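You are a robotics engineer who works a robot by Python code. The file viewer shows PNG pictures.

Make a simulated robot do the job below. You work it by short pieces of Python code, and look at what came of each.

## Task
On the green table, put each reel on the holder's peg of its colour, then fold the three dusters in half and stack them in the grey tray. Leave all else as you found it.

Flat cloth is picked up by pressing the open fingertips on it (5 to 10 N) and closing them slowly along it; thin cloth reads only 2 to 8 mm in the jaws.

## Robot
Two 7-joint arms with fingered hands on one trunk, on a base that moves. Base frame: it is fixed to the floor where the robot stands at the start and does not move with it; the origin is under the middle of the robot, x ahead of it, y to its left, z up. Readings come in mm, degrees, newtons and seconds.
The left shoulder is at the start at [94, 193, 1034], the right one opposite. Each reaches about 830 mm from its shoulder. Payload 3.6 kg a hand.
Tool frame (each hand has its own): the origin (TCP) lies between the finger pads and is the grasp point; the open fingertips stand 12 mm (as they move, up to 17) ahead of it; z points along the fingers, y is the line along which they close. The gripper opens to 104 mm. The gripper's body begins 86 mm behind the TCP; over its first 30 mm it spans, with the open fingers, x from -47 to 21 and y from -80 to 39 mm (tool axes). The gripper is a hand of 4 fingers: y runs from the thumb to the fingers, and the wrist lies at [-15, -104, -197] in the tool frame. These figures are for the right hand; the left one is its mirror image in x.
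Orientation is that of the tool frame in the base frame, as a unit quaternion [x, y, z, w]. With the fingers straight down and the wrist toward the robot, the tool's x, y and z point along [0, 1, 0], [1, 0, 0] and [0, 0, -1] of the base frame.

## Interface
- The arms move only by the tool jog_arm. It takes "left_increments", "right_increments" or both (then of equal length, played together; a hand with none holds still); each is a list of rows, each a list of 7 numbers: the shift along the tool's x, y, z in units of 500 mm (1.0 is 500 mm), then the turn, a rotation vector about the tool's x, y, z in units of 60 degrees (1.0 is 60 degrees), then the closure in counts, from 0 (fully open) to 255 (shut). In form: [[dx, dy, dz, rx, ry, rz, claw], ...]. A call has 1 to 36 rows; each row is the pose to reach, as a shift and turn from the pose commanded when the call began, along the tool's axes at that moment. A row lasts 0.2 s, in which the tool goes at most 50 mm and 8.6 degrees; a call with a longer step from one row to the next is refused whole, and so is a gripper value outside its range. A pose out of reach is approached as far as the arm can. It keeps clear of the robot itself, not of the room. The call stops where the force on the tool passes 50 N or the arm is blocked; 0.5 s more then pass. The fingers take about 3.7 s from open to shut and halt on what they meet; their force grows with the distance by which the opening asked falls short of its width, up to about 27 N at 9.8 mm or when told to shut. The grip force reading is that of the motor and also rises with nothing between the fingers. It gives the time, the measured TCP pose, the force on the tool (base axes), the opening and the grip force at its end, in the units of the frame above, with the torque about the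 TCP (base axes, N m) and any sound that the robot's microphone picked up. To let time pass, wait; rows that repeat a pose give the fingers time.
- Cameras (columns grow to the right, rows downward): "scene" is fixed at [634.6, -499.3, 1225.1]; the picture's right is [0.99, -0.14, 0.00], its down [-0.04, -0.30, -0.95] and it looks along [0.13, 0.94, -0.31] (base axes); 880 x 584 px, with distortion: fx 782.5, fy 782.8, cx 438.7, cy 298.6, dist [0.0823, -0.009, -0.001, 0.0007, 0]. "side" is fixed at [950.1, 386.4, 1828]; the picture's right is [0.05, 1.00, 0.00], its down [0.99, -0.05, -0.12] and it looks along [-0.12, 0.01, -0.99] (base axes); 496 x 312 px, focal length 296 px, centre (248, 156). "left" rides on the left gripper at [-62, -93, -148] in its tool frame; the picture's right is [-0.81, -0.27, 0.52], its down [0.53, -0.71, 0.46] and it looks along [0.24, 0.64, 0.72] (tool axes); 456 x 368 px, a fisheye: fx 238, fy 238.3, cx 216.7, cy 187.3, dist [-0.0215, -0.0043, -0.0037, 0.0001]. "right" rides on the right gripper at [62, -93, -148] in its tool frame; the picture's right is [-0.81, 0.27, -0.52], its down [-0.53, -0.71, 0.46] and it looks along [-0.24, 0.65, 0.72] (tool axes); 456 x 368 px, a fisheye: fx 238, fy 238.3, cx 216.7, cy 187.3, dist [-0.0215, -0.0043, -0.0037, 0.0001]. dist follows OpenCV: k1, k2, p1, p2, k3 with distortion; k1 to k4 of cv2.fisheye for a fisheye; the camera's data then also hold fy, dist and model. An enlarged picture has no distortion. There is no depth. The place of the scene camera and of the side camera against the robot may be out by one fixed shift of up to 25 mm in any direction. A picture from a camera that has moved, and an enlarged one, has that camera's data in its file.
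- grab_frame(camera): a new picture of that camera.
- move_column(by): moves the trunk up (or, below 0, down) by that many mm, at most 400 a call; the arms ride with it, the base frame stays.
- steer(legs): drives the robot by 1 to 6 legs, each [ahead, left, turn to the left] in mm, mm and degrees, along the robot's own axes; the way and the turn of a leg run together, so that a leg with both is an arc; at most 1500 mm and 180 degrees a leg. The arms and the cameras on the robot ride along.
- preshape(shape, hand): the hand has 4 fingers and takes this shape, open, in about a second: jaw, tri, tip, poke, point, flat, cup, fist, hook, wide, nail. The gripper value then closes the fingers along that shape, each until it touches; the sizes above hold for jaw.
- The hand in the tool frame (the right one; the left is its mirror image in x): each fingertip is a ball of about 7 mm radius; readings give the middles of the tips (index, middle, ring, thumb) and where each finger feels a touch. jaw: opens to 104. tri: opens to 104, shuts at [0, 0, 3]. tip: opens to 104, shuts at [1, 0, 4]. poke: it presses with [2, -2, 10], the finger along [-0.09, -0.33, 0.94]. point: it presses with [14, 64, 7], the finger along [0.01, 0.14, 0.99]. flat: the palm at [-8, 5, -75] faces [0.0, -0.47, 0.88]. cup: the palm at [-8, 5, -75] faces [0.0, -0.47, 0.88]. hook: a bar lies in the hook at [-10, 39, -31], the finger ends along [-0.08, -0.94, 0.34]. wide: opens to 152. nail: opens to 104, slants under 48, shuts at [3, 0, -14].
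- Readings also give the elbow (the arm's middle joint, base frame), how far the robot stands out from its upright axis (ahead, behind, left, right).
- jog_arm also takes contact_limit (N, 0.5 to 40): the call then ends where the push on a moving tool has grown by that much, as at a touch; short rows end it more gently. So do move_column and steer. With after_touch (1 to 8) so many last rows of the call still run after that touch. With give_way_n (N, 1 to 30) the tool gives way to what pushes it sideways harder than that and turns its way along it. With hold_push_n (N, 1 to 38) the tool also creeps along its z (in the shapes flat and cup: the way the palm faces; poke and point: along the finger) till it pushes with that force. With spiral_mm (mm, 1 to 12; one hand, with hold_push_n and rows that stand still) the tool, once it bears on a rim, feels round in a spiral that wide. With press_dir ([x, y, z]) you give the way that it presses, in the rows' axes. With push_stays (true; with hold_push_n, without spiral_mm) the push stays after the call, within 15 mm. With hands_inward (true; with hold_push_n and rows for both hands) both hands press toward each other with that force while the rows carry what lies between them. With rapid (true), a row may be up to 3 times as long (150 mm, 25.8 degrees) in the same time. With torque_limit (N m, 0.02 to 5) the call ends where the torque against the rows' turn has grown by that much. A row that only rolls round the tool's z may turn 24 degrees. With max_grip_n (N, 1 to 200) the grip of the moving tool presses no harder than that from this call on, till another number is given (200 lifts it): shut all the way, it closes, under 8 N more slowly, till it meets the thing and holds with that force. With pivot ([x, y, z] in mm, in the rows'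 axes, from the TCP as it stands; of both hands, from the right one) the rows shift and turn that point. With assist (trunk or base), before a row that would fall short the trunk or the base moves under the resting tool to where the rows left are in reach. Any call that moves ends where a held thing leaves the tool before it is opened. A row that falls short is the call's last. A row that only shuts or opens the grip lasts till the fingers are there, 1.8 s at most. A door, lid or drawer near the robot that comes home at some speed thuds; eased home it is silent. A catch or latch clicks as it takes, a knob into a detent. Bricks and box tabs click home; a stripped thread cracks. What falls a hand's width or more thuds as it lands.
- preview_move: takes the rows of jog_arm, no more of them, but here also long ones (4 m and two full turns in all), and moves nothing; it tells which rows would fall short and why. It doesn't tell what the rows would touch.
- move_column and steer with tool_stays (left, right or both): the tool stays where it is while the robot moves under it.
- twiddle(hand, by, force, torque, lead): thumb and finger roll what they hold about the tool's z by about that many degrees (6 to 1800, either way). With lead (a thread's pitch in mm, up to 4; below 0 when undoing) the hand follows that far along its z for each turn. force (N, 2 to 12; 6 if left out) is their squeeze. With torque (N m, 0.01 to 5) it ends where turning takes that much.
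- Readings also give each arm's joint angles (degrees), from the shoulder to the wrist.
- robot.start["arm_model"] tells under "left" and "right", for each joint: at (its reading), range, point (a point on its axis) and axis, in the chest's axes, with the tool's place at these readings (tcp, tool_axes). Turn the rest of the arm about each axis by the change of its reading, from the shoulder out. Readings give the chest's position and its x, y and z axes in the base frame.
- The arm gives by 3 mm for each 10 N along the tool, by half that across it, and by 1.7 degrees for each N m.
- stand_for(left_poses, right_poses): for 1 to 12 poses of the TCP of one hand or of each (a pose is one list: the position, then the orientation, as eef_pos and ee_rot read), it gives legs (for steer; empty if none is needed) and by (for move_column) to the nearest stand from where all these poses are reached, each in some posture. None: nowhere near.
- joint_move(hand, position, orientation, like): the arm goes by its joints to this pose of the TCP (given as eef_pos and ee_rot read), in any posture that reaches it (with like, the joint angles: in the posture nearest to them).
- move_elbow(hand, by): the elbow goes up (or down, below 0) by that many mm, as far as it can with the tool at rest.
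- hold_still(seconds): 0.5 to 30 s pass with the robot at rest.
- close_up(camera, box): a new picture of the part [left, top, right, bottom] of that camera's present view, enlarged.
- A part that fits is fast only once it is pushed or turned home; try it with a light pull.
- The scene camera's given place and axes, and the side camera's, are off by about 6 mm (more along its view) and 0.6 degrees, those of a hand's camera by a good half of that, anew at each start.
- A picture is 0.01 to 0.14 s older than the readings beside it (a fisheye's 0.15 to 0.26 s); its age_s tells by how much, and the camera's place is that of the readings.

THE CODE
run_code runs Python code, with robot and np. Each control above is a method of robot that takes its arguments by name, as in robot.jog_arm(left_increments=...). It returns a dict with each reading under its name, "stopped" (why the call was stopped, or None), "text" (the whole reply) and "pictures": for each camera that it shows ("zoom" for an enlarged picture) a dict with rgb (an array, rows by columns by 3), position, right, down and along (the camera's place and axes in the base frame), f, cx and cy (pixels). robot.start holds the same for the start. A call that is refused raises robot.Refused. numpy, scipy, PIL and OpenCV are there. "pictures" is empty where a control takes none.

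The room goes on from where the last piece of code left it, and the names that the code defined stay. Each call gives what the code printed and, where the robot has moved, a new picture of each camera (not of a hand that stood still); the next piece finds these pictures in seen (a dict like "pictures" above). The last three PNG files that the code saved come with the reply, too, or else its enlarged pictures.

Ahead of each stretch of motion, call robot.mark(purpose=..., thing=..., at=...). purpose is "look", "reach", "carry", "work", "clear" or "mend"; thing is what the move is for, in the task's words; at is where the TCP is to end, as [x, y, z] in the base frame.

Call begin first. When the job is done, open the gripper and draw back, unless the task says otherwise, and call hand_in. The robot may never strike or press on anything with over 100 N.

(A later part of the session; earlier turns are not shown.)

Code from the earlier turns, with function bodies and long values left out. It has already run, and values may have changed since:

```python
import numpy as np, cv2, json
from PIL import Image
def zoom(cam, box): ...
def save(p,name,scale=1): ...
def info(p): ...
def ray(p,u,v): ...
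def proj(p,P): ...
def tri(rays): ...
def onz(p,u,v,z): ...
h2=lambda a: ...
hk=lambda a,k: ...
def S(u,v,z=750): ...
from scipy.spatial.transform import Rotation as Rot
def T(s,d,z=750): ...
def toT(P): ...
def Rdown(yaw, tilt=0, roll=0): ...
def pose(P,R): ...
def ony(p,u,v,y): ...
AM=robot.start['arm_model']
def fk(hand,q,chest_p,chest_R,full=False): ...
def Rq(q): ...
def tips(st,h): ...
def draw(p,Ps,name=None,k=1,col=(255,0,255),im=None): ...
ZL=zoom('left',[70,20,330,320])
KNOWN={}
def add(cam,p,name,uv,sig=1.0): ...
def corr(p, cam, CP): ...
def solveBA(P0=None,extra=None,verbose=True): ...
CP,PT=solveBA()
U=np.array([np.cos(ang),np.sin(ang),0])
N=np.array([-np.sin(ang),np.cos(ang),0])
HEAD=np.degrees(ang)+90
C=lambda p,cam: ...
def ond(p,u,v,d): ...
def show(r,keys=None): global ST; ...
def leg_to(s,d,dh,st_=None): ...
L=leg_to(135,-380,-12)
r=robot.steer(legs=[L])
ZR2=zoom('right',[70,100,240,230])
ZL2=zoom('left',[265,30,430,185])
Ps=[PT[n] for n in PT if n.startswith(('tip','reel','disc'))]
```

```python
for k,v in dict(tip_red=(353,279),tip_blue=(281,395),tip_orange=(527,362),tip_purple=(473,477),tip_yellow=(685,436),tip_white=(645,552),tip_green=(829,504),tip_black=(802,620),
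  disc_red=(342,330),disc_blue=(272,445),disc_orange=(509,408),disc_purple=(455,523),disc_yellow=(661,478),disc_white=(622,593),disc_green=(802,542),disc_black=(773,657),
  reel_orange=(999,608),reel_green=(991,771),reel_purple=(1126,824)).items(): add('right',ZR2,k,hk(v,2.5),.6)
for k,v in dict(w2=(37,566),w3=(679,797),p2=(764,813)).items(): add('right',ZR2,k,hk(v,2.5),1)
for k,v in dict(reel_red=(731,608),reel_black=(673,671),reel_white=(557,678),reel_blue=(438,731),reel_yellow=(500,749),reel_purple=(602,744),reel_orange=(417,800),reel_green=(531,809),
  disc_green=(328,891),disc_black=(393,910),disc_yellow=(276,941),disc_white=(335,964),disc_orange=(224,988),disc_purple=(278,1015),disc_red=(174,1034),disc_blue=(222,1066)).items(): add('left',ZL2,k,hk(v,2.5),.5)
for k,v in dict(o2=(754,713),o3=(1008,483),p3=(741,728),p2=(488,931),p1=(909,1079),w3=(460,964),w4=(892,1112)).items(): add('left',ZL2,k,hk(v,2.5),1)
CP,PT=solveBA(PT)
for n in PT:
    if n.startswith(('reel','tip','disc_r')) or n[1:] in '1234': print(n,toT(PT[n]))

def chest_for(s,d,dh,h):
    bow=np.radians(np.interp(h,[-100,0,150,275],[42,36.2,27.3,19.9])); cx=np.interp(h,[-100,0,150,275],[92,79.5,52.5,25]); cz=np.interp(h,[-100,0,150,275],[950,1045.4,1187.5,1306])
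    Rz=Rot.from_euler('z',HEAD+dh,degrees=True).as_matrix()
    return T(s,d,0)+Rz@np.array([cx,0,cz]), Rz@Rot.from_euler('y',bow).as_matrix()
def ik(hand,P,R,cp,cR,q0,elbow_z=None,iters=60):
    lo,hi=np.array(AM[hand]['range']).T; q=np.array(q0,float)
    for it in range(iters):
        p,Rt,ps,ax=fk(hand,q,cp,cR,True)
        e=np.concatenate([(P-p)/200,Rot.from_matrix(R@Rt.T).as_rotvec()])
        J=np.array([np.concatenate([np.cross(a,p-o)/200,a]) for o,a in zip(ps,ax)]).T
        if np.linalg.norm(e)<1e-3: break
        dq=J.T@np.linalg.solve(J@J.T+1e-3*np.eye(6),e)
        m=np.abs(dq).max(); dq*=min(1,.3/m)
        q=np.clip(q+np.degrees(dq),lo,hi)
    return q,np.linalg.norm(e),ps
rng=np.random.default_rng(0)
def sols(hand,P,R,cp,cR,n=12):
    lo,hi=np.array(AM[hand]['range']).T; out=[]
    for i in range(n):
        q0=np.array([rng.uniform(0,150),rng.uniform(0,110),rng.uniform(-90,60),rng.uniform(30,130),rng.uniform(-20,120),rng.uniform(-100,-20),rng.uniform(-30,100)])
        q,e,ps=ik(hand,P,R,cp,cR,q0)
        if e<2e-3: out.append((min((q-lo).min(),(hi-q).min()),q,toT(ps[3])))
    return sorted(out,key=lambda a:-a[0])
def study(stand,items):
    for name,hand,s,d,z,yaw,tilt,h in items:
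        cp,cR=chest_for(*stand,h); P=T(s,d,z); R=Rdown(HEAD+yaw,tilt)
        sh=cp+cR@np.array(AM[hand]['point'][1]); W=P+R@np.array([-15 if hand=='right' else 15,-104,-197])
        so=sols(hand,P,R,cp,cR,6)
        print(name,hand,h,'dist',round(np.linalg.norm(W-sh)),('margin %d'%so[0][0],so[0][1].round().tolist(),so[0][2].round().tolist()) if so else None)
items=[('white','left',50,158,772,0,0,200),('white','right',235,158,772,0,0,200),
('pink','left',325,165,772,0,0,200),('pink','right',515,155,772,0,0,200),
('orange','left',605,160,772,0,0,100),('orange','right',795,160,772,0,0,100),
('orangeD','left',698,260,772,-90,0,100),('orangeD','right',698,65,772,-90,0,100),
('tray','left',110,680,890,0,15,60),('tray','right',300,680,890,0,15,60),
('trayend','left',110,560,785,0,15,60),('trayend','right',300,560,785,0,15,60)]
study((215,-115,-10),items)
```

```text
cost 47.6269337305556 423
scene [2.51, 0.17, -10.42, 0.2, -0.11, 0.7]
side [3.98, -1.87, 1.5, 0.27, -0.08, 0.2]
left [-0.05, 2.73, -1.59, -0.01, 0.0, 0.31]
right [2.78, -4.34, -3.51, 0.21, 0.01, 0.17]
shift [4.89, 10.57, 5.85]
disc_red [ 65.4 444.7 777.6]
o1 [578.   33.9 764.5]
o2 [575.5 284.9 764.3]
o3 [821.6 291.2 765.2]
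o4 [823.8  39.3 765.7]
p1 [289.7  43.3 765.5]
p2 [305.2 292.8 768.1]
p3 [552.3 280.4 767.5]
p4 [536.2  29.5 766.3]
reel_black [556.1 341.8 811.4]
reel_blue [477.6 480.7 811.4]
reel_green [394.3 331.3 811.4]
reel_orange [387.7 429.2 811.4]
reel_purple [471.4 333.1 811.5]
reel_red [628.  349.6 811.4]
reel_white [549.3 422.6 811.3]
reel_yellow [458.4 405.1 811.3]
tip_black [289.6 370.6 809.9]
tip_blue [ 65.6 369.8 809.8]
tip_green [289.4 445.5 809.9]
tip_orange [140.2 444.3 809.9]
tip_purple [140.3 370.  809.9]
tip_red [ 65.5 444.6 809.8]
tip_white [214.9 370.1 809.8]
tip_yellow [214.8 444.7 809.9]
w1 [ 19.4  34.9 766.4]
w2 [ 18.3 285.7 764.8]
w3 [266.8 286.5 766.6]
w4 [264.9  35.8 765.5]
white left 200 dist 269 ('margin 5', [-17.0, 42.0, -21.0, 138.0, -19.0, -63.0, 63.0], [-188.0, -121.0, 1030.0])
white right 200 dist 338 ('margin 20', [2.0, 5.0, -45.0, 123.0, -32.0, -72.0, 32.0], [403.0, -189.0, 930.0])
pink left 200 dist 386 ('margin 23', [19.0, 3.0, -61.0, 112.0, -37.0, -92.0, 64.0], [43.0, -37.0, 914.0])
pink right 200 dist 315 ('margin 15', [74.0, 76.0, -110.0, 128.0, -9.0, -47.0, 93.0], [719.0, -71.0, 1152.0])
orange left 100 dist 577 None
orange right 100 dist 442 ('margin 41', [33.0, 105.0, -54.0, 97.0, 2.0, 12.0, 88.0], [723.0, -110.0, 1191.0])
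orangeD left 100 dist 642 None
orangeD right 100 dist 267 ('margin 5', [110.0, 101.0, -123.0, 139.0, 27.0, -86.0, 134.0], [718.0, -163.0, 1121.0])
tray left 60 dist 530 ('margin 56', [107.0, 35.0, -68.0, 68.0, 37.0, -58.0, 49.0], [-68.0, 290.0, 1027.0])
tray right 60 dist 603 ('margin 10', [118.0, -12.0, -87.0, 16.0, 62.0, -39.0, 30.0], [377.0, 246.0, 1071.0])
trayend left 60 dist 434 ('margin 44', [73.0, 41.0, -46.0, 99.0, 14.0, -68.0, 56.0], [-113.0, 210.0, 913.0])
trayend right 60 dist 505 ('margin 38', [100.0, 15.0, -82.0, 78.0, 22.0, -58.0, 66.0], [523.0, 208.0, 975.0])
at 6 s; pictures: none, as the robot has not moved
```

```python
L=leg_to(215,-120,-6); print(L)
r=robot.steer(legs=[L]); show(r)
r=robot.preshape(shape='tri',hand='right'); show(r); print(r['right_fingertips'])
save(robot.grab_frame(camera='side')['pictures']['side'],'a1.png',2.5)
```

```text
[271.35583311744284, -37.614199750845955, 6.260074805845093]
stopped: stopped in leg 1: the robot was blocked (base on something outside, right, 0.07 m up); the commanded pose is now the measured one clock 13.6
left T [-130.1  287.9 1121.6] F [0.2, -0.1, 0.0] w 103.8 gf 0.1 elbowT [-291.4  -64.9 1257. ] q [33.7, 103.1, 10.7, 112.3, 93.0, -66.9, 26.4]
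right T [ 265.5  228.3 1115.3] F [-0.2, -0.1, -0.4] w 103.8 gf 0.1 elbowT [ 523.4   93.9 1186. ] q [116.1, 22.2, -61.7, 118.3, 62.2, -114.7, 81.0]
baseT [ 181.1 -225.6] -8.3 chestT [ 192.7 -175.4 1187.5] bow 27.3 out [540.0, 260.0, 560.0, 360.0] travel [-411.0, 125.0]
stopped: None clock 14.5
left T [-130.5  287.4 1121.6] F [-0.2, -0.1, 0.1] w 103.8 gf 0.1 elbowT [-291.4  -64.9 1257. ] q [33.7, 103.1, 10.7, 112.3, 93.0, -66.9, 26.4]
right T [ 265.1  227.7 1115.4] F [0.3, 0.1, -0.2] w 102.3 gf 0.0 elbowT [ 523.4   93.9 1186. ] q [116.1, 22.2, -61.7, 118.3, 62.2, -114.7, 81.1]
baseT [ 181.  -225.8] -8.3 chestT [ 192.3 -175.8 1187.5] bow 27.3 out [540.0, 260.0, 560.0, 360.0] travel [-411.0, 125.0]
[[7.3, 57.7, 2.3], [-8.3, 59.0, 4.3], [-24.6, -7.1, -51.6], [0.1, -59.1, 1.5]]
at 14 s; pictures: scene, right, left, side, a1.png
```

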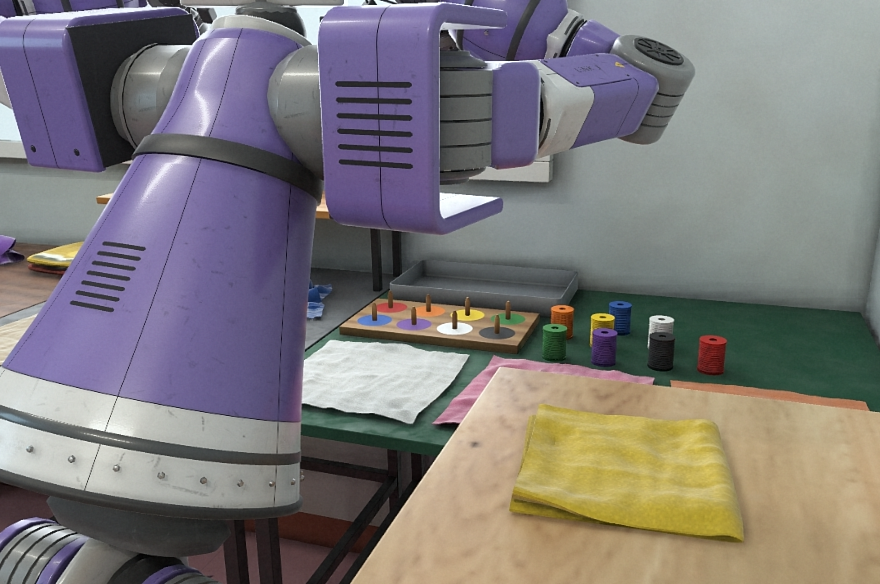

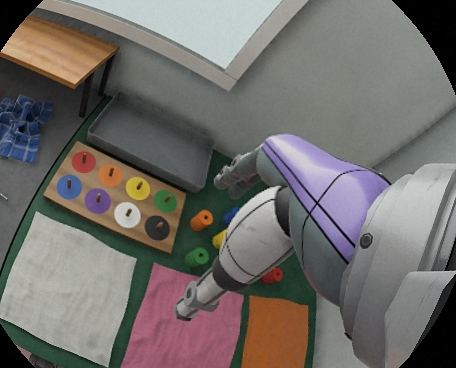

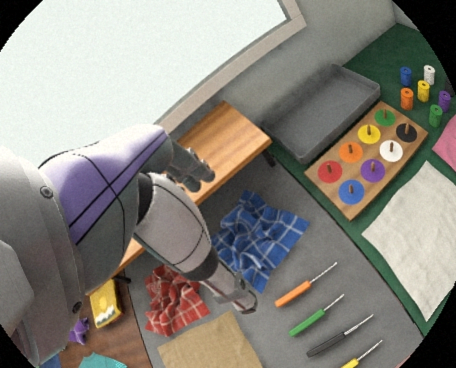

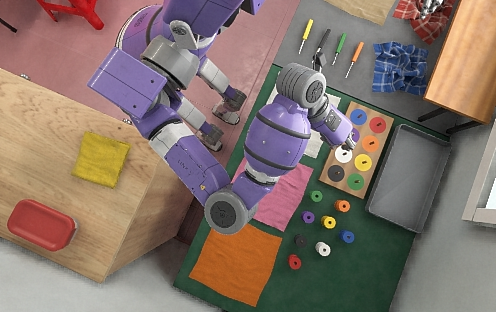

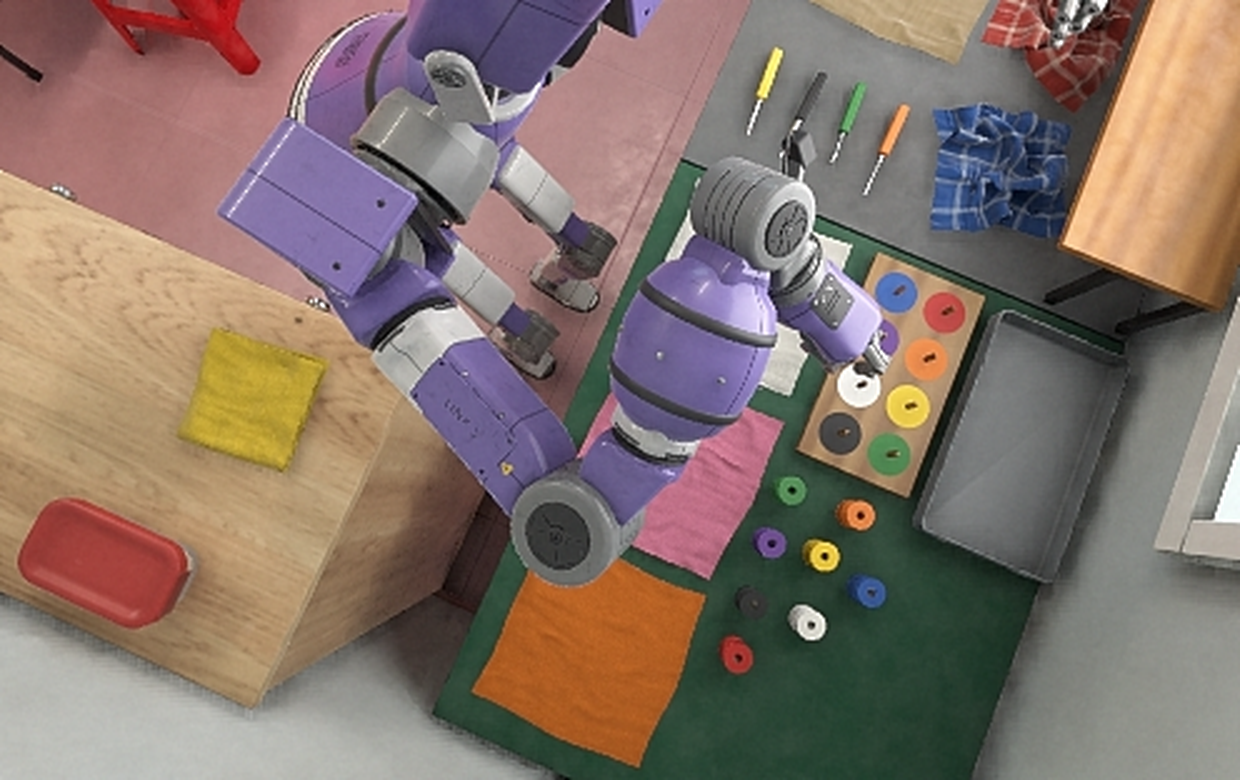

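```python
print('chest foot',toT(onz(C(ZL,'left'),*h2((812,571)),0)))
study((168,-225,10),[('greenR','right',394,331,803,0,0,150),('redR','right',628,350,803,-20,0,150),('blueR','right',478,481,803,15,0,150),('purpleR','right',471,333,803,-25,0,150),
 ('redP','right',65,445,821,28,0,150),('redP+','right',65,445,885,28,0,150),('blueP','right',65,370,821,28,0,150),('greenP','right',290,445,821,20,0,150)])
from scipy.interpolate import PchipInterpolator
from scipy.spatial.transform import Slerp
def cur(h): return np.array(ST[h+'_eef_pos'],float),Rq(ST[h+'_ee_rot'])
def rows_from(h,poses):
    P0,R0=cur(h); out=[]
    for P,R,c in poses:
        out.append([*map(float,R0.T@(P-P0)/500),*map(float,np.degrees(Rot.from_matrix(R0.T@R).as_rotvec())/60),float(np.clip(c,0,255))])
    return out
CLAW={'left':0,'right':0}
def path(h,wps,v=42,w=7.5,n=None,start=None,ease=True):
    # wps: (P,R,claw); a smooth curve through them, eased at both ends
    P0,R0=cur(h); W=[start or (P0,R0,CLAW[h])]+list(wps); R0=W[0][1]
    X=np.array([[*P,*np.degrees(Rot.from_matrix(R0.T@R).as_rotvec()),c] for P,R,c in W],float)
    dl=np.maximum(np.maximum(np.linalg.norm(np.diff(X[:,:3],axis=0),axis=1)/v,np.linalg.norm(np.diff(X[:,3:6],axis=0),axis=1)/w),1e-3)
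    t=np.concatenate([[0],np.cumsum(dl)]); f=PchipInterpolator(t,X)
    tt=np.linspace(0,t[-1],400); Y=f(tt)
    ds=np.maximum(np.maximum(np.linalg.norm(np.diff(Y[:,:3],axis=0),axis=1)/v,np.linalg.norm(np.diff(Y[:,3:6],axis=0),axis=1)/w),1e-6)
    s=np.concatenate([[0],np.cumsum(ds)])
    if n is None: n=max(2,int(np.ceil(s[-1]+(1.6 if ease else 0))))
    wt=np.ones(n)
    if ease and n>=4: wt[0]=.5; wt[-1]=.35; wt[-2]=.75
    u=np.cumsum(wt)/wt.sum()*s[-1]
    Z=f(np.interp(u,s,tt))
    return [(z[:3],R0@Rot.from_rotvec(np.radians(z[3:6])).as_matrix(),z[6]) for z in Z]
def jog(left=None,right=None,preview=True,**kw):
    a={}
    if left: a['left_increments']=rows_from('left',left)
    if right: a['right_increments']=rows_from('right',right)
    if preview:
        p=robot.preview_move(**a)
        bad=[l for l in p['text'].split('\n') if 'fall short' in l and 'row ' in l and 'no row' not in l]
        if bad: print(p['text']); raise RuntimeError('would fall short')
    r=robot.jog_arm(**a,**kw)
    if left: CLAW['left']=left[-1][2]
    if right: CLAW['right']=right[-1][2]
    show(r); return r
def mark(purpose,thing,P): robot.mark(purpose=purpose,thing=thing,at=[float(round(x,1)) for x in P])
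print(robot.preview_move(right_increments=[[0,0,0.02,0,0,0,0]])['text'])
mark('reach','green reel',PT['reel_green']-[0,0,8])
r=robot.steer(legs=[leg_to(166,-226,10)]); show(r)
```

```text
chest foot [ 481.3 -180.8    0. ]
greenR right 150 dist 397 ('margin 35', [97.0, 69.0, -100.0, 109.0, 33.0, -49.0, 76.0], [601.0, 51.0, 1126.0])
redR right 150 dist 486 ('margin 60', [58.0, 80.0, -54.0, 84.0, 52.0, -38.0, 52.0], [634.0, -16.0, 1119.0])
blueR right 150 dist 565 ('margin 50', [80.0, 49.0, -53.0, 52.0, 74.0, -44.0, -11.0], [530.0, 100.0, 1057.0])
purpleR right 150 dist 408 ('margin 37', [52.0, 67.0, -44.0, 106.0, 29.0, -68.0, 77.0], [607.0, 3.0, 1060.0])
redP right 150 dist 553 ('margin 37', [102.0, 14.0, -95.0, 58.0, 58.0, -44.0, 41.0], [340.0, 180.0, 1096.0])
redP+ right 150 dist 538 ('margin 39', [102.0, 17.0, -80.0, 65.0, 53.0, -57.0, 36.0], [354.0, 181.0, 1100.0])
blueP right 150 dist 489 ('margin 39', [76.0, 16.0, -57.0, 83.0, 27.0, -69.0, 35.0], [367.0, 125.0, 987.0])
greenP right 150 dist 501 ('margin 59', [78.0, 42.0, -55.0, 79.0, 48.0, -55.0, 22.0], [498.0, 109.0, 1033.0])
every row is in reach
right fingertips at the last pose, as now bent (base frame): [[844.0, 651.0, 1102.0], [858.0, 642.0, 1101.0], [833.0, 579.0, 1158.0], [782.0, 551.0, 1104.0]]
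stopped: None clock 16.1
left T [-290.2  162.7 1121.9] F [-0.3, 0.2, -0.1] w 103.8 gf 0.1 elbowT [-333.5 -222.2 1257. ] q [33.7, 103.1, 10.7, 112.3, 93.0, -66.9, 26.4]
right T [ 104.1  230.2 1115.6] F [0.0, 0.0, -0.2] w 102.3 gf 0.2 elbowT [ 390.8  184.5 1186. ] q [116.1, 22.2, -61.7, 118.3, 62.2, -114.7, 81.0]
baseT [ 169.9 -224.5] 9.7 chestT [ 161.7 -175.8 1187.6] bow 27.3 out [540.0, 260.0, 560.0, 360.0] travel [-411.0, 125.0]
at 16 s; pictures: scene, right, left, side
```

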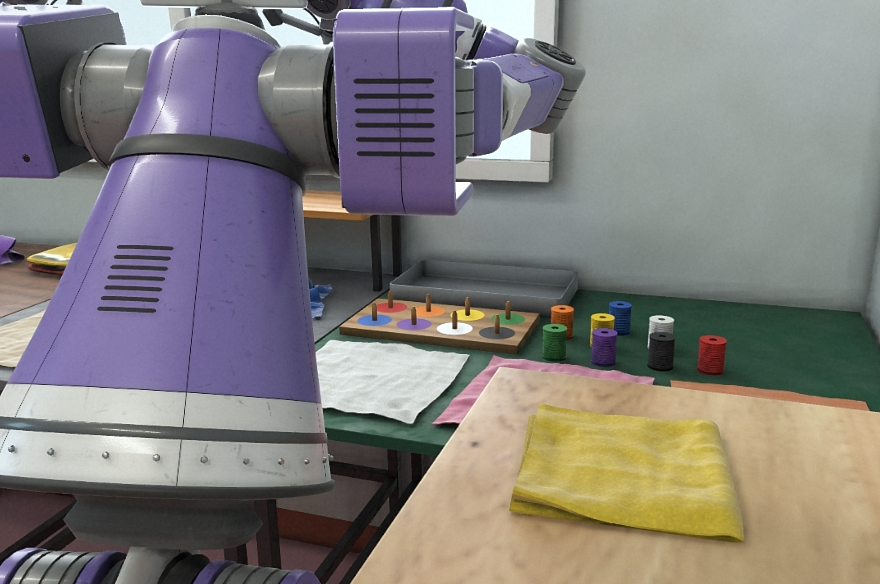

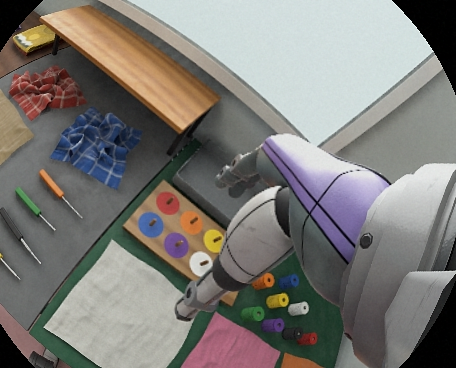

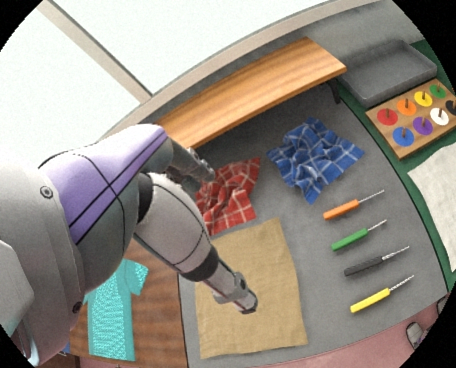

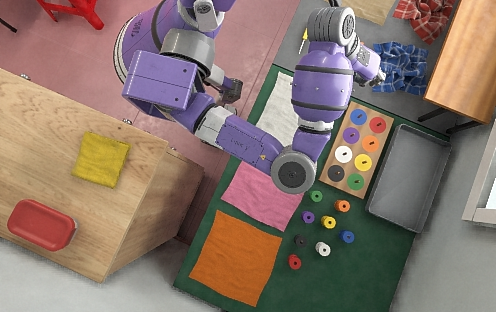

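```python
def Tp(P,z): return np.array([P[0],P[1],z],float)
Rg=Rdown(HEAD+10)
g=PT['reel_green']
pp=path('right',[(Tp(g,915)-25*U-10*N,Rg,105),(Tp(g,850),Rg,112)])
print(len(pp))
r=jog(right=pp); print(r['right_fingertips'])
ZA=zoom('right',[90,130,290,330]); ZB=zoom('scene',[460,220,700,390]); print(info(ZA))
Ps=[PT[n] for n in PT if n.startswith(('tip','reel','disc'))]
draw(C(ZA,'right'),Ps+list(tips(r,'right')),'a1.png',k=2.5); draw(C(ZB,'scene'),Ps+list(tips(r,'right')),'a2.png',k=1.3)
```

```text
12
stopped: None clock 18.9
left T [-290.7  162.3 1121.8] F [0.0, -0.1, 0.0] w 103.8 gf 0.0 elbowT [-333.5 -222.2 1257. ] q [33.7, 103.1, 10.7, 112.4, 93.0, -66.9, 26.4]
right T [393.7 331.  849.9] F [-0.2, 0.0, -0.3] w 58.6 gf 0.1 elbowT [ 616.1   26.7 1126. ] q [88.5, 73.1, -81.2, 111.0, 45.6, -49.3, 53.5]
baseT [ 169.9 -224.5] 9.8 chestT [ 161.2 -176.1 1188. ] bow 27.3 out [580.0, 260.0, 560.0, 550.0] travel [-411.0, 125.0]
[[8.0, 36.0, 4.1], [-8.9, 37.6, 4.0], [-25.0, -7.0, -55.1], [0.0, -37.6, 3.1]]
{'position': [891.5, 562.6, 997.8], 'right': [0.8567, 0.0213, 0.5152], 'down': [0.295, -0.8398, -0.4558], 'along': [0.423, 0.5425, -0.7258], 'f': 423.7, 'cx': 298.7, 'cy': 117.9, 'age_s': 0.178}
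at 19 s; pictures: scene, right, side, a1.png, a2.png
```

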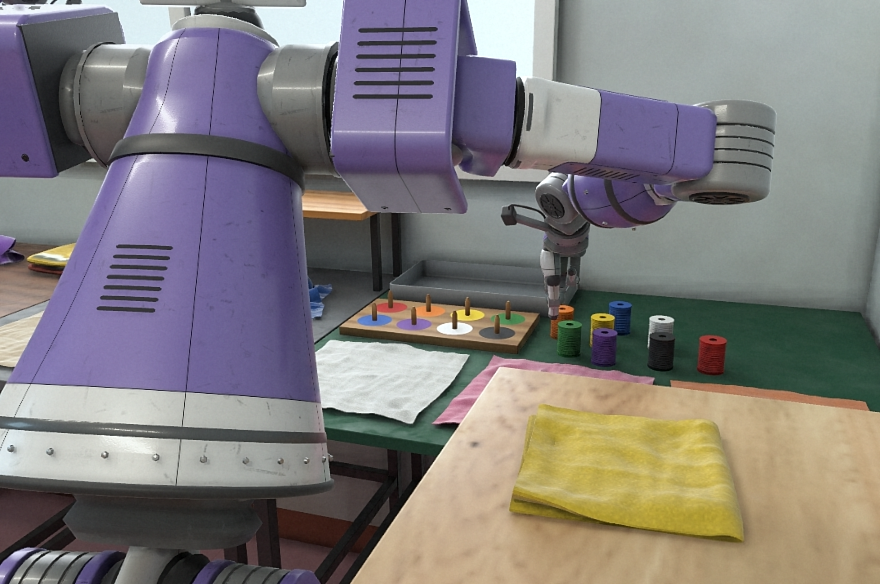

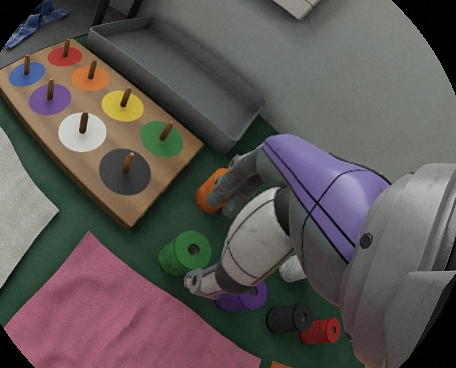

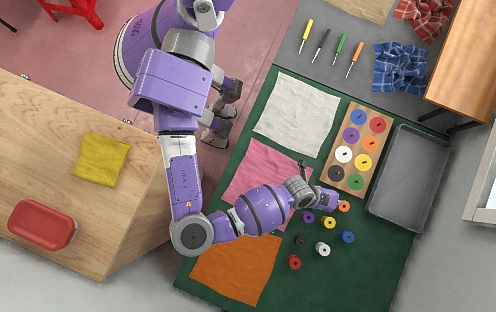

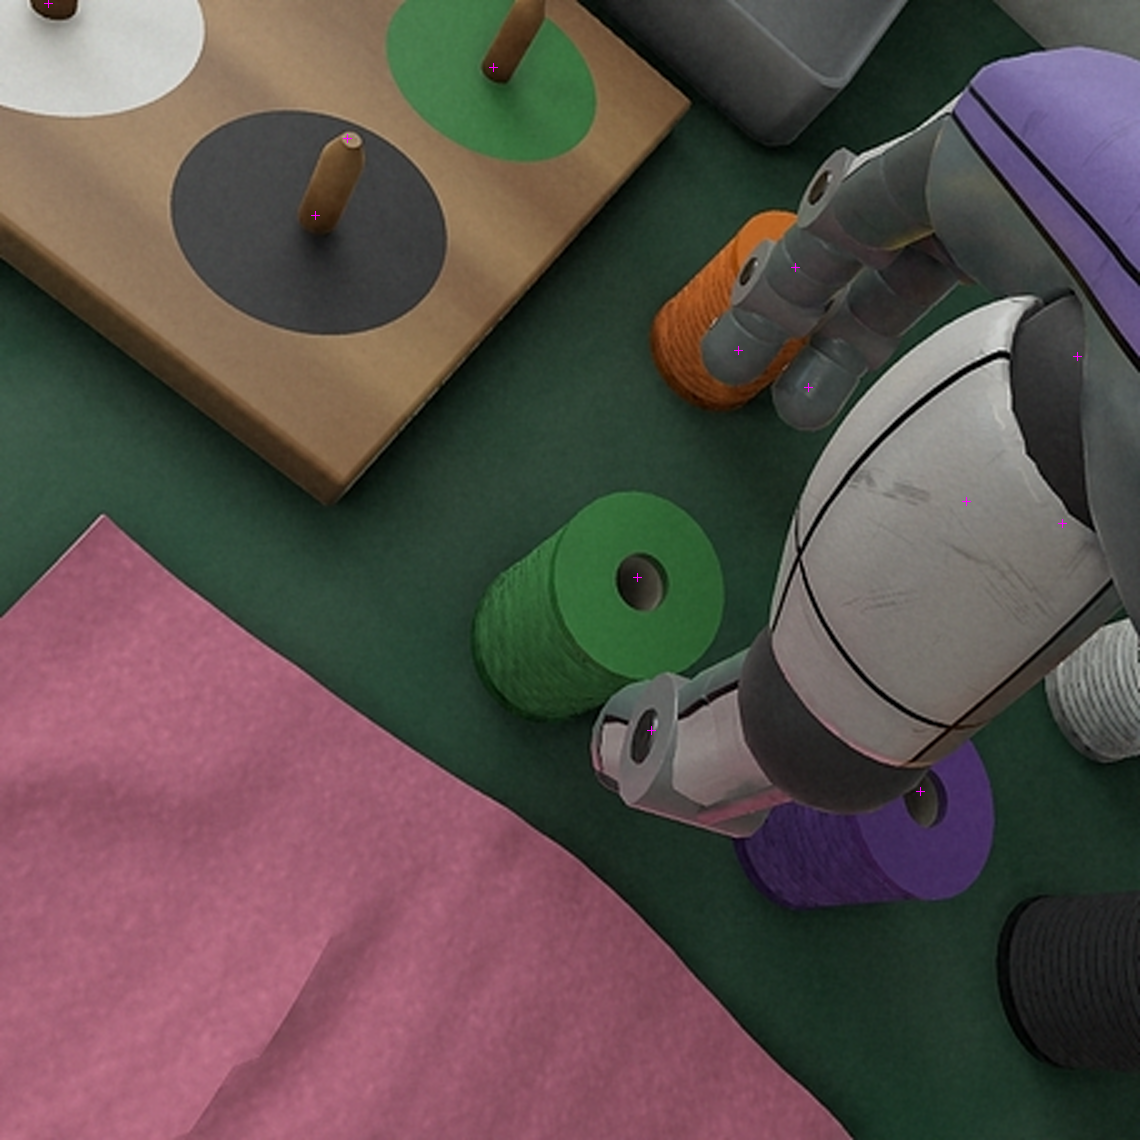

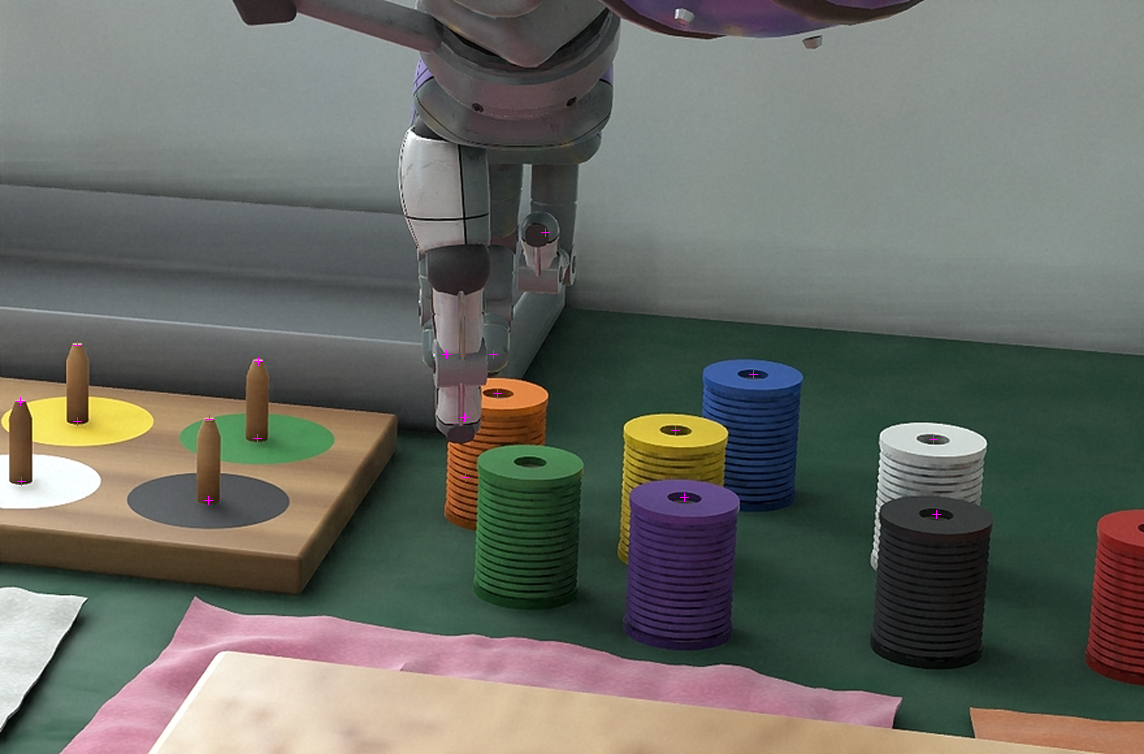

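```python
ZAc=C(ZA,'right'); ZBc=C(ZB,'scene')
print('hand',toT(onz(ZAc,*hk((641,581),2.5),811.4)),'scene',toT(onz(ZBc,*hk((530,462),1.3),811.4)))
P,e=tri([ray(ZAc,*hk((641,581),2.5)),ray(ZBc,*hk((530,462),1.3))]); print(toT(P),e)
Ps=[PT[n] for n in PT if n.startswith(('reel'))]
A=zoom('right',[130,170,330,368]); B=zoom('scene',[510,280,650,385]); D=zoom('side',[285,170,365,250])
draw(C(A,'right'),Ps,'a1.png',k=2); draw(C(B,'scene'),Ps,'a2.png',k=1); draw(C(D,'side'),Ps,'a3.png',k=2)
print(A['age_s'],B['age_s'],D['age_s'])
```

```text
hand [395.5 331.1 811.4] scene [413.5 354.1 811.4]
[406.1 335.6 812.8] [11.2, 11.2]
0.178 0.039 0.041
at 19 s; pictures: a1.png, a2.png, a3.png
```

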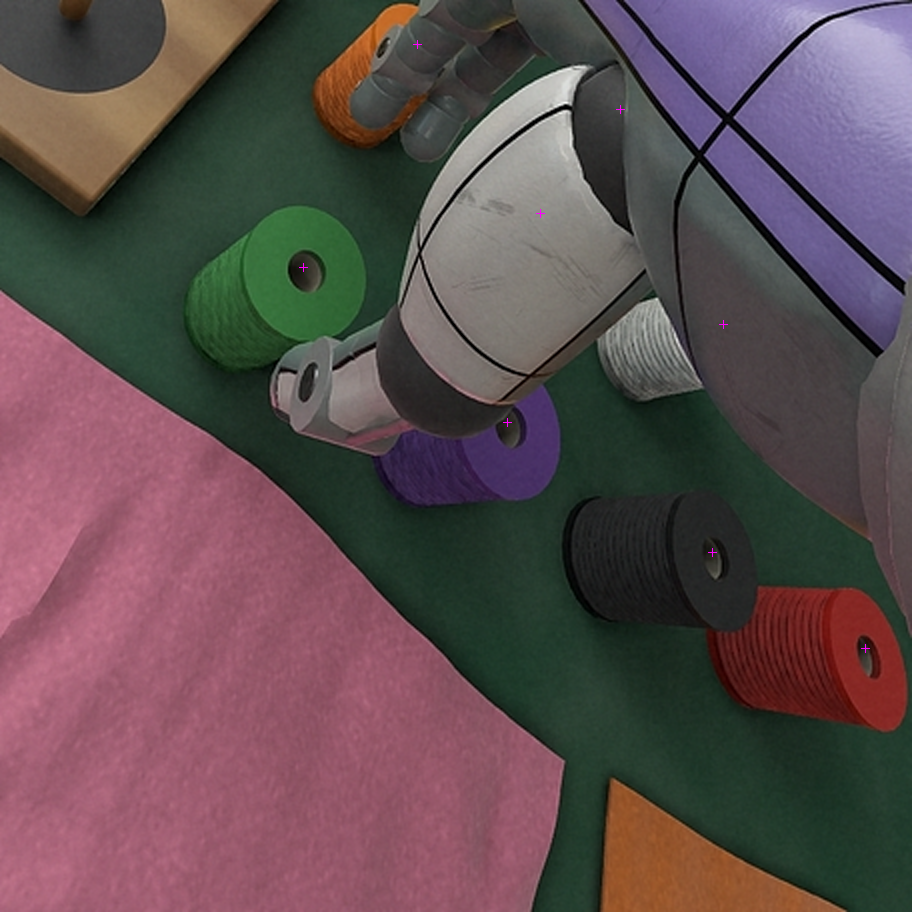

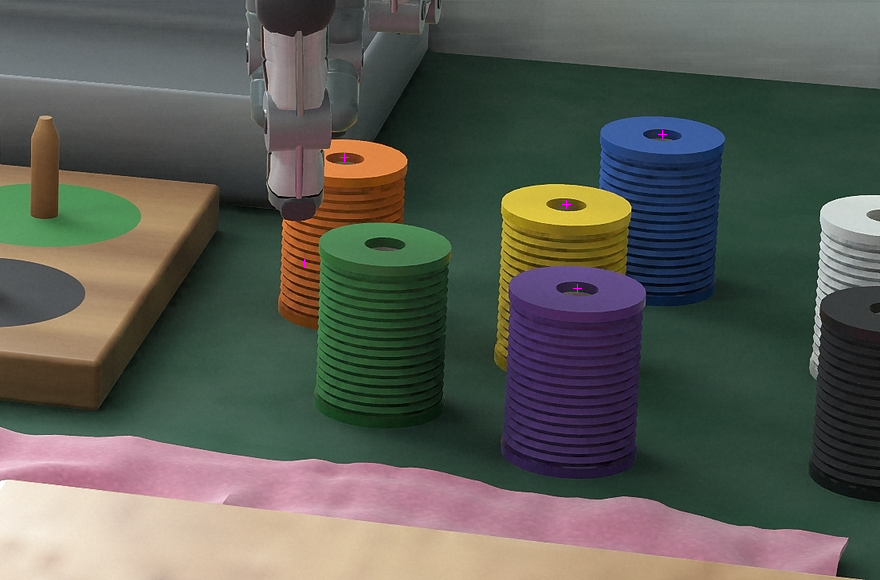

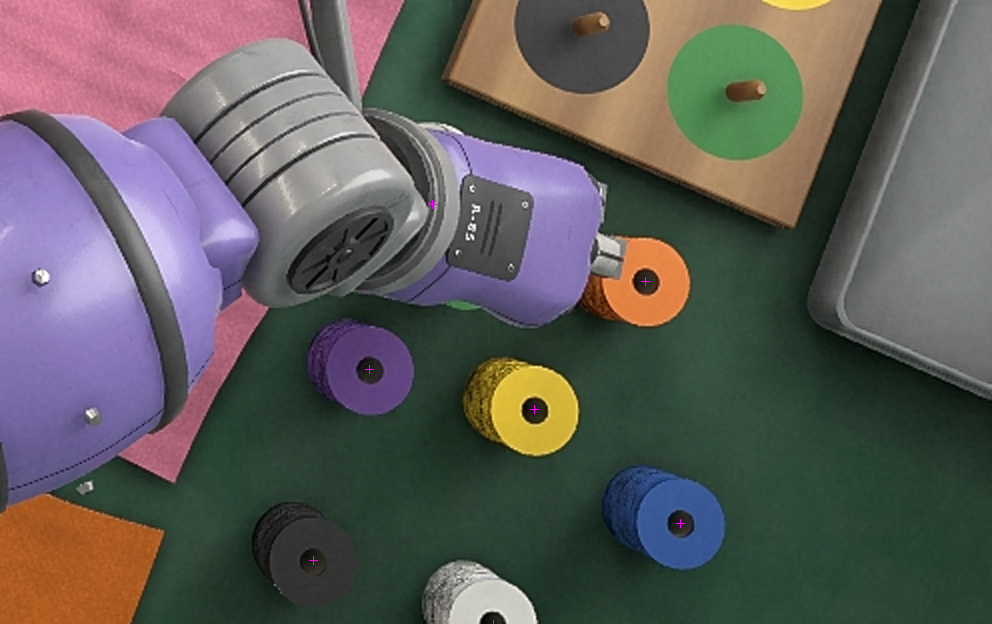

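```python
r=robot.hold_still(seconds=0.5); show(r); print([l for l in r['text'].split('\n') if 'sound' in l])
A=zoom('right',[130,170,330,368]); B=zoom('scene',[510,280,650,385]); D=zoom('side',[285,170,365,250])
draw(C(A,'right'),Ps,'a1.png',k=2); draw(C(B,'scene'),Ps,'a2.png',k=1); draw(C(D,'side'),Ps,'a3.png',k=2)
```

```text
stopped: None clock 19.4
left T [-290.7  162.3 1121.8] F [0.2, -0.1, 0.0] w 103.8 gf 0.0 elbowT [-333.5 -222.2 1257. ] q [33.7, 103.1, 10.7, 112.4, 93.0, -66.9, 26.4]
right T [394.  330.9 849.8] F [0.0, 0.0, -0.2] w 58.6 gf 0.0 elbowT [ 616.1   26.7 1126. ] q [88.5, 73.2, -81.2, 110.9, 45.9, -48.9, 52.8]
baseT [ 169.9 -224.5] 9.8 chestT [ 161.3 -176.1 1188. ] bow 27.3 out [580.0, 260.0, 560.0, 550.0] travel [-411.0, 125.0]
[]
at 19 s; pictures: scene, side, a1.png, a2.png, a3.png
```

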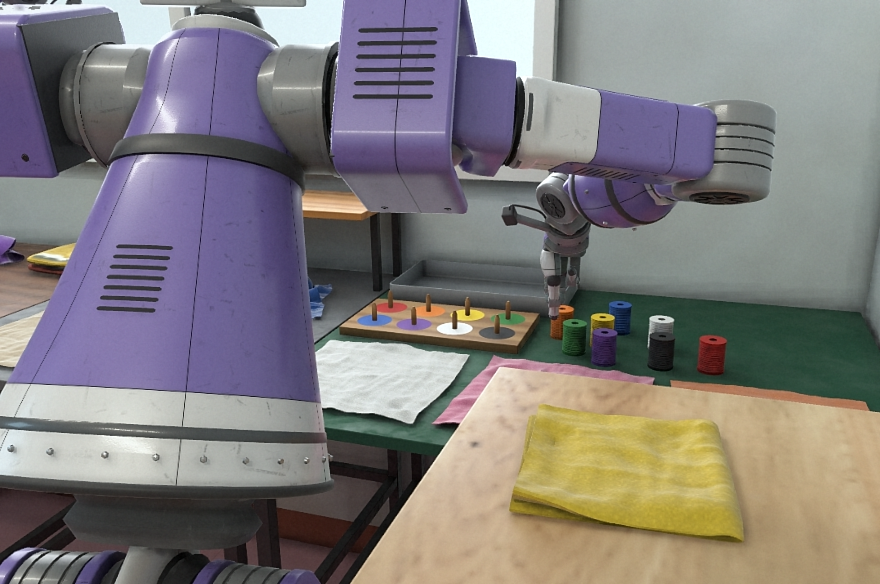

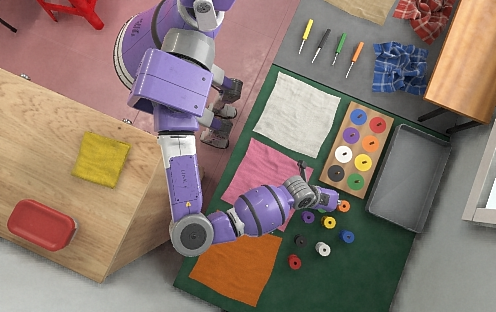

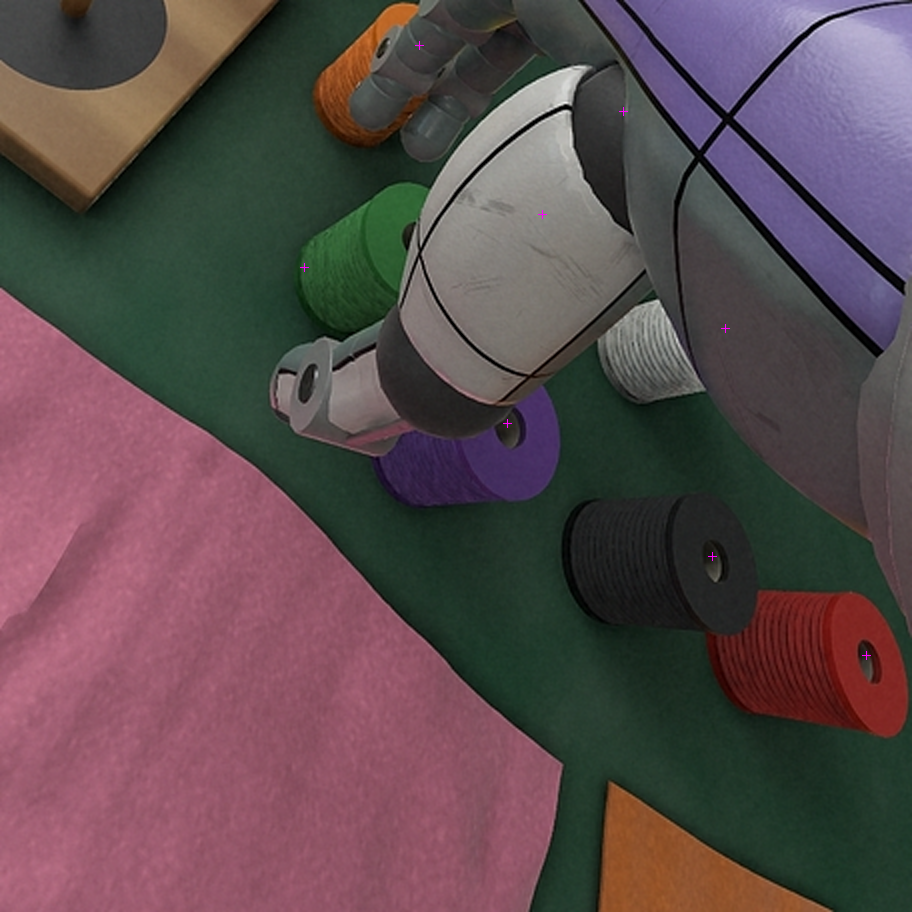

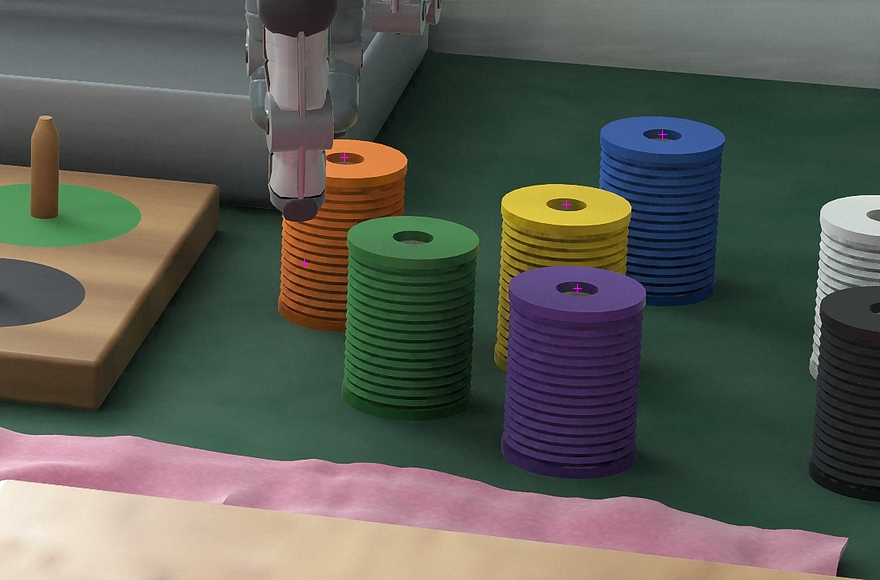

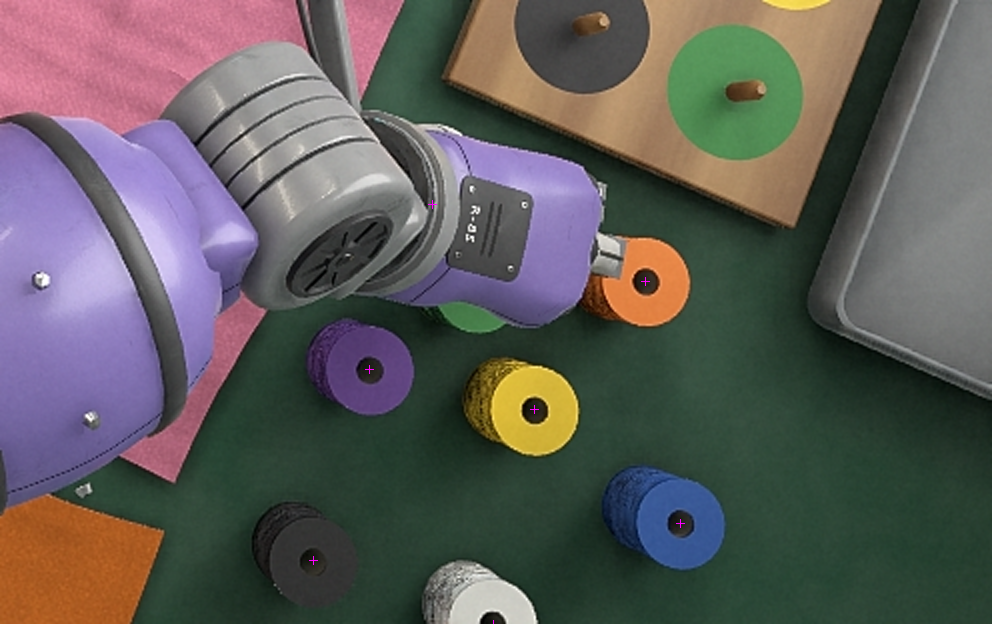

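```python
for k,v in dict(reel_purple=(510,428),reel_black=(714,561),reel_red=(869,662)).items(): add('right',A,k,hk(v,2),1.0)
add('right',ZA,'tip_black',hk((351,140),2.5),.8); add('right',ZA,'reel_green',hk((641,581),2.5),.8)
add('scene',B,'reel_green2',(413,237),1.2); add('side',D,'reel_green2',hk((478,289.5),2),1.2); add('right',A,'reel_green2',hk((421,238),2),2.0)
t_=tips(ST,'right')
for n,P,uv in [('ri2',t_[0],(372,106)),('rm2',t_[1],(428,137))]:
    KNOWN[n]=(P,.7); add('right',A,n,hk(uv,2),2)
PT['reel_green2']=T(420,362,811.4)
CP,PT=solveBA(PT)
for n in PT:
    if n.startswith(('reel','tip','disc_r')): print(n,toT(PT[n]))
```

```text
cost 52.78758012190214 450
scene [2.62, 0.4, -11.13, 0.17, -0.06, 0.7]
side [4.13, -1.98, 0.71, 0.19, -0.03, 0.28]
left [-0.66, 2.34, -1.41, 0.05, 0.04, 0.32]
right [3.69, -4.55, -2.67, 0.24, 0.03, 0.16]
shift [4.9, 9.2, 7.14]
disc_red [ 66.4 446.3 777. ]
reel_black [558.2 342.5 811.2]
reel_blue [479.7 482.  811.1]
reel_green [396.1 332.4 811.1]
reel_green2 [422.1 364.5 811. ]
reel_orange [389.4 430.5 811. ]
reel_purple [473.3 334.  811.2]
reel_red [630.4 350.1 811.2]
reel_white [551.5 423.6 811. ]
reel_yellow [460.3 406.2 811.1]
tip_black [291.  372.  809.5]
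tip_blue [ 66.6 371.2 809.3]
tip_green [290.9 447.  809.4]
tip_orange [141.4 445.9 809.4]
tip_purple [141.4 371.4 809.4]
tip_red [ 66.5 446.3 809.3]
tip_white [216.2 371.5 809.3]
tip_yellow [216.2 446.3 809.4]
at 19 s; pictures: none, as the robot has not moved
```

```python
g=PT['reel_green2']; Rg=Rdown(HEAD+13)
mark('reach','green reel',Tp(g,800))
pp=path('right',[(Tp(g,838)-2*U-2*N,Rg,118),(Tp(g,824),Rg,120),(Tp(g,800),Rg,120)],v=20)
pp+=[(Tp(g,800),Rg,120),(Tp(g,800),Rg,200)]
print(len(pp))
r=jog(right=pp,max_grip_n=10); print(r['text'])
A=zoom('right',[130,170,290,330]); B=zoom('scene',[510,270,650,375])
Ps=[PT[n] for n in PT if n.startswith(('reel'))]+list(tips(r,'right'))
draw(C(A,'right'),Ps,'a1.png',k=2); draw(C(B,'scene'),Ps,'a2.png',k=1)
```

```text
8
stopped: None clock 22.2
left T [-290.7  162.3 1121.8] F [0.0, 0.0, 0.0] w 103.8 gf 0.0 elbowT [-333.5 -222.2 1257. ] q [33.7, 103.1, 10.7, 112.4, 93.0, -66.9, 26.4]
right T [422.2 365.2 800.5] F [0.1, -0.1, -0.2] w 32.2 gf 10.1 elbowT [ 603.5   40.5 1107. ] q [84.8, 68.6, -82.1, 95.8, 49.6, -37.8, 42.1]
baseT [ 169.9 -224.5] 9.8 chestT [ 161.3 -176.1 1188. ] bow 27.3 out [600.0, 260.0, 560.0, 540.0] travel [-411.0, 125.0]
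clock: 22.2
left_eef_pos: [291.9, 794.0, 1121.8]
left_ee_rot: [0.15, 0.989, 0.0, -0.001]
left_ft_force: [0.0, 0.0, 0.0]
left_mean force: [0.06, -0.08, 0.06]
left_wrist_torque: [0.02, 0.01, 0.01]
left_gripper_width: 103.8
left_gripper_force: 0.0
left_shape: jaw
left_fingertips: [[-6.0, 57.6, 2.5], [11.5, 59.1, 4.5], [27.4, 60.6, -1.0], [0.8, -58.9, 1.8]]
left_joint angles: [33.7, 103.1, 10.7, 112.4, 93.0, -66.9, 26.4]
left_elbow: [79.0, 471.0, 1257.0]
right_eef_pos: [1019.1, 650.6, 800.5]
right_ee_rot: [0.124, 0.992, 0.001, 0.003]
right_ft_force: [0.1, -0.1, -0.2]
right_mean force: [0.07, -0.07, 0.01]
right_wrist_torque: [0.02, 0.0, 0.0]
right_gripper_width: 32.2
right_gripper_force: 10.1
right_shape: tri
right_fingertips: [[9.0, 21.9, 4.2], [-8.3, 21.6, 3.9], [-24.4, -6.8, -58.5], [0.5, -23.3, 2.1]]
right_touch: [[6.7, 17.7, 4.0], [-6.1, 17.5, 4.5], -, [-0.3, -18.6, 3.1]]
right_joint angles: [84.8, 68.6, -82.1, 95.8, 49.6, -37.8, 42.1]
right_elbow: [1033.0, 279.0, 1107.0]
right joints allow a turn about the tool's z of: [160.0, -10.0]
trunk travel left (down, up): [-411.0, 125.0]
robot x, y, heading: [526.3, 240.1, 72.8]
stands out: [600.0, 260.0, 560.0, 540.0]
chest position: [540.7, 287.1, 1188.0]
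chest axes: [[0.2648, 0.8486, -0.4581], [-0.9546, 0.2979, 0.0], [0.1364, 0.4373, 0.8889]]
stops so far: 1
at 22 s; pictures: scene, right, side, a1.png, a2.png
```

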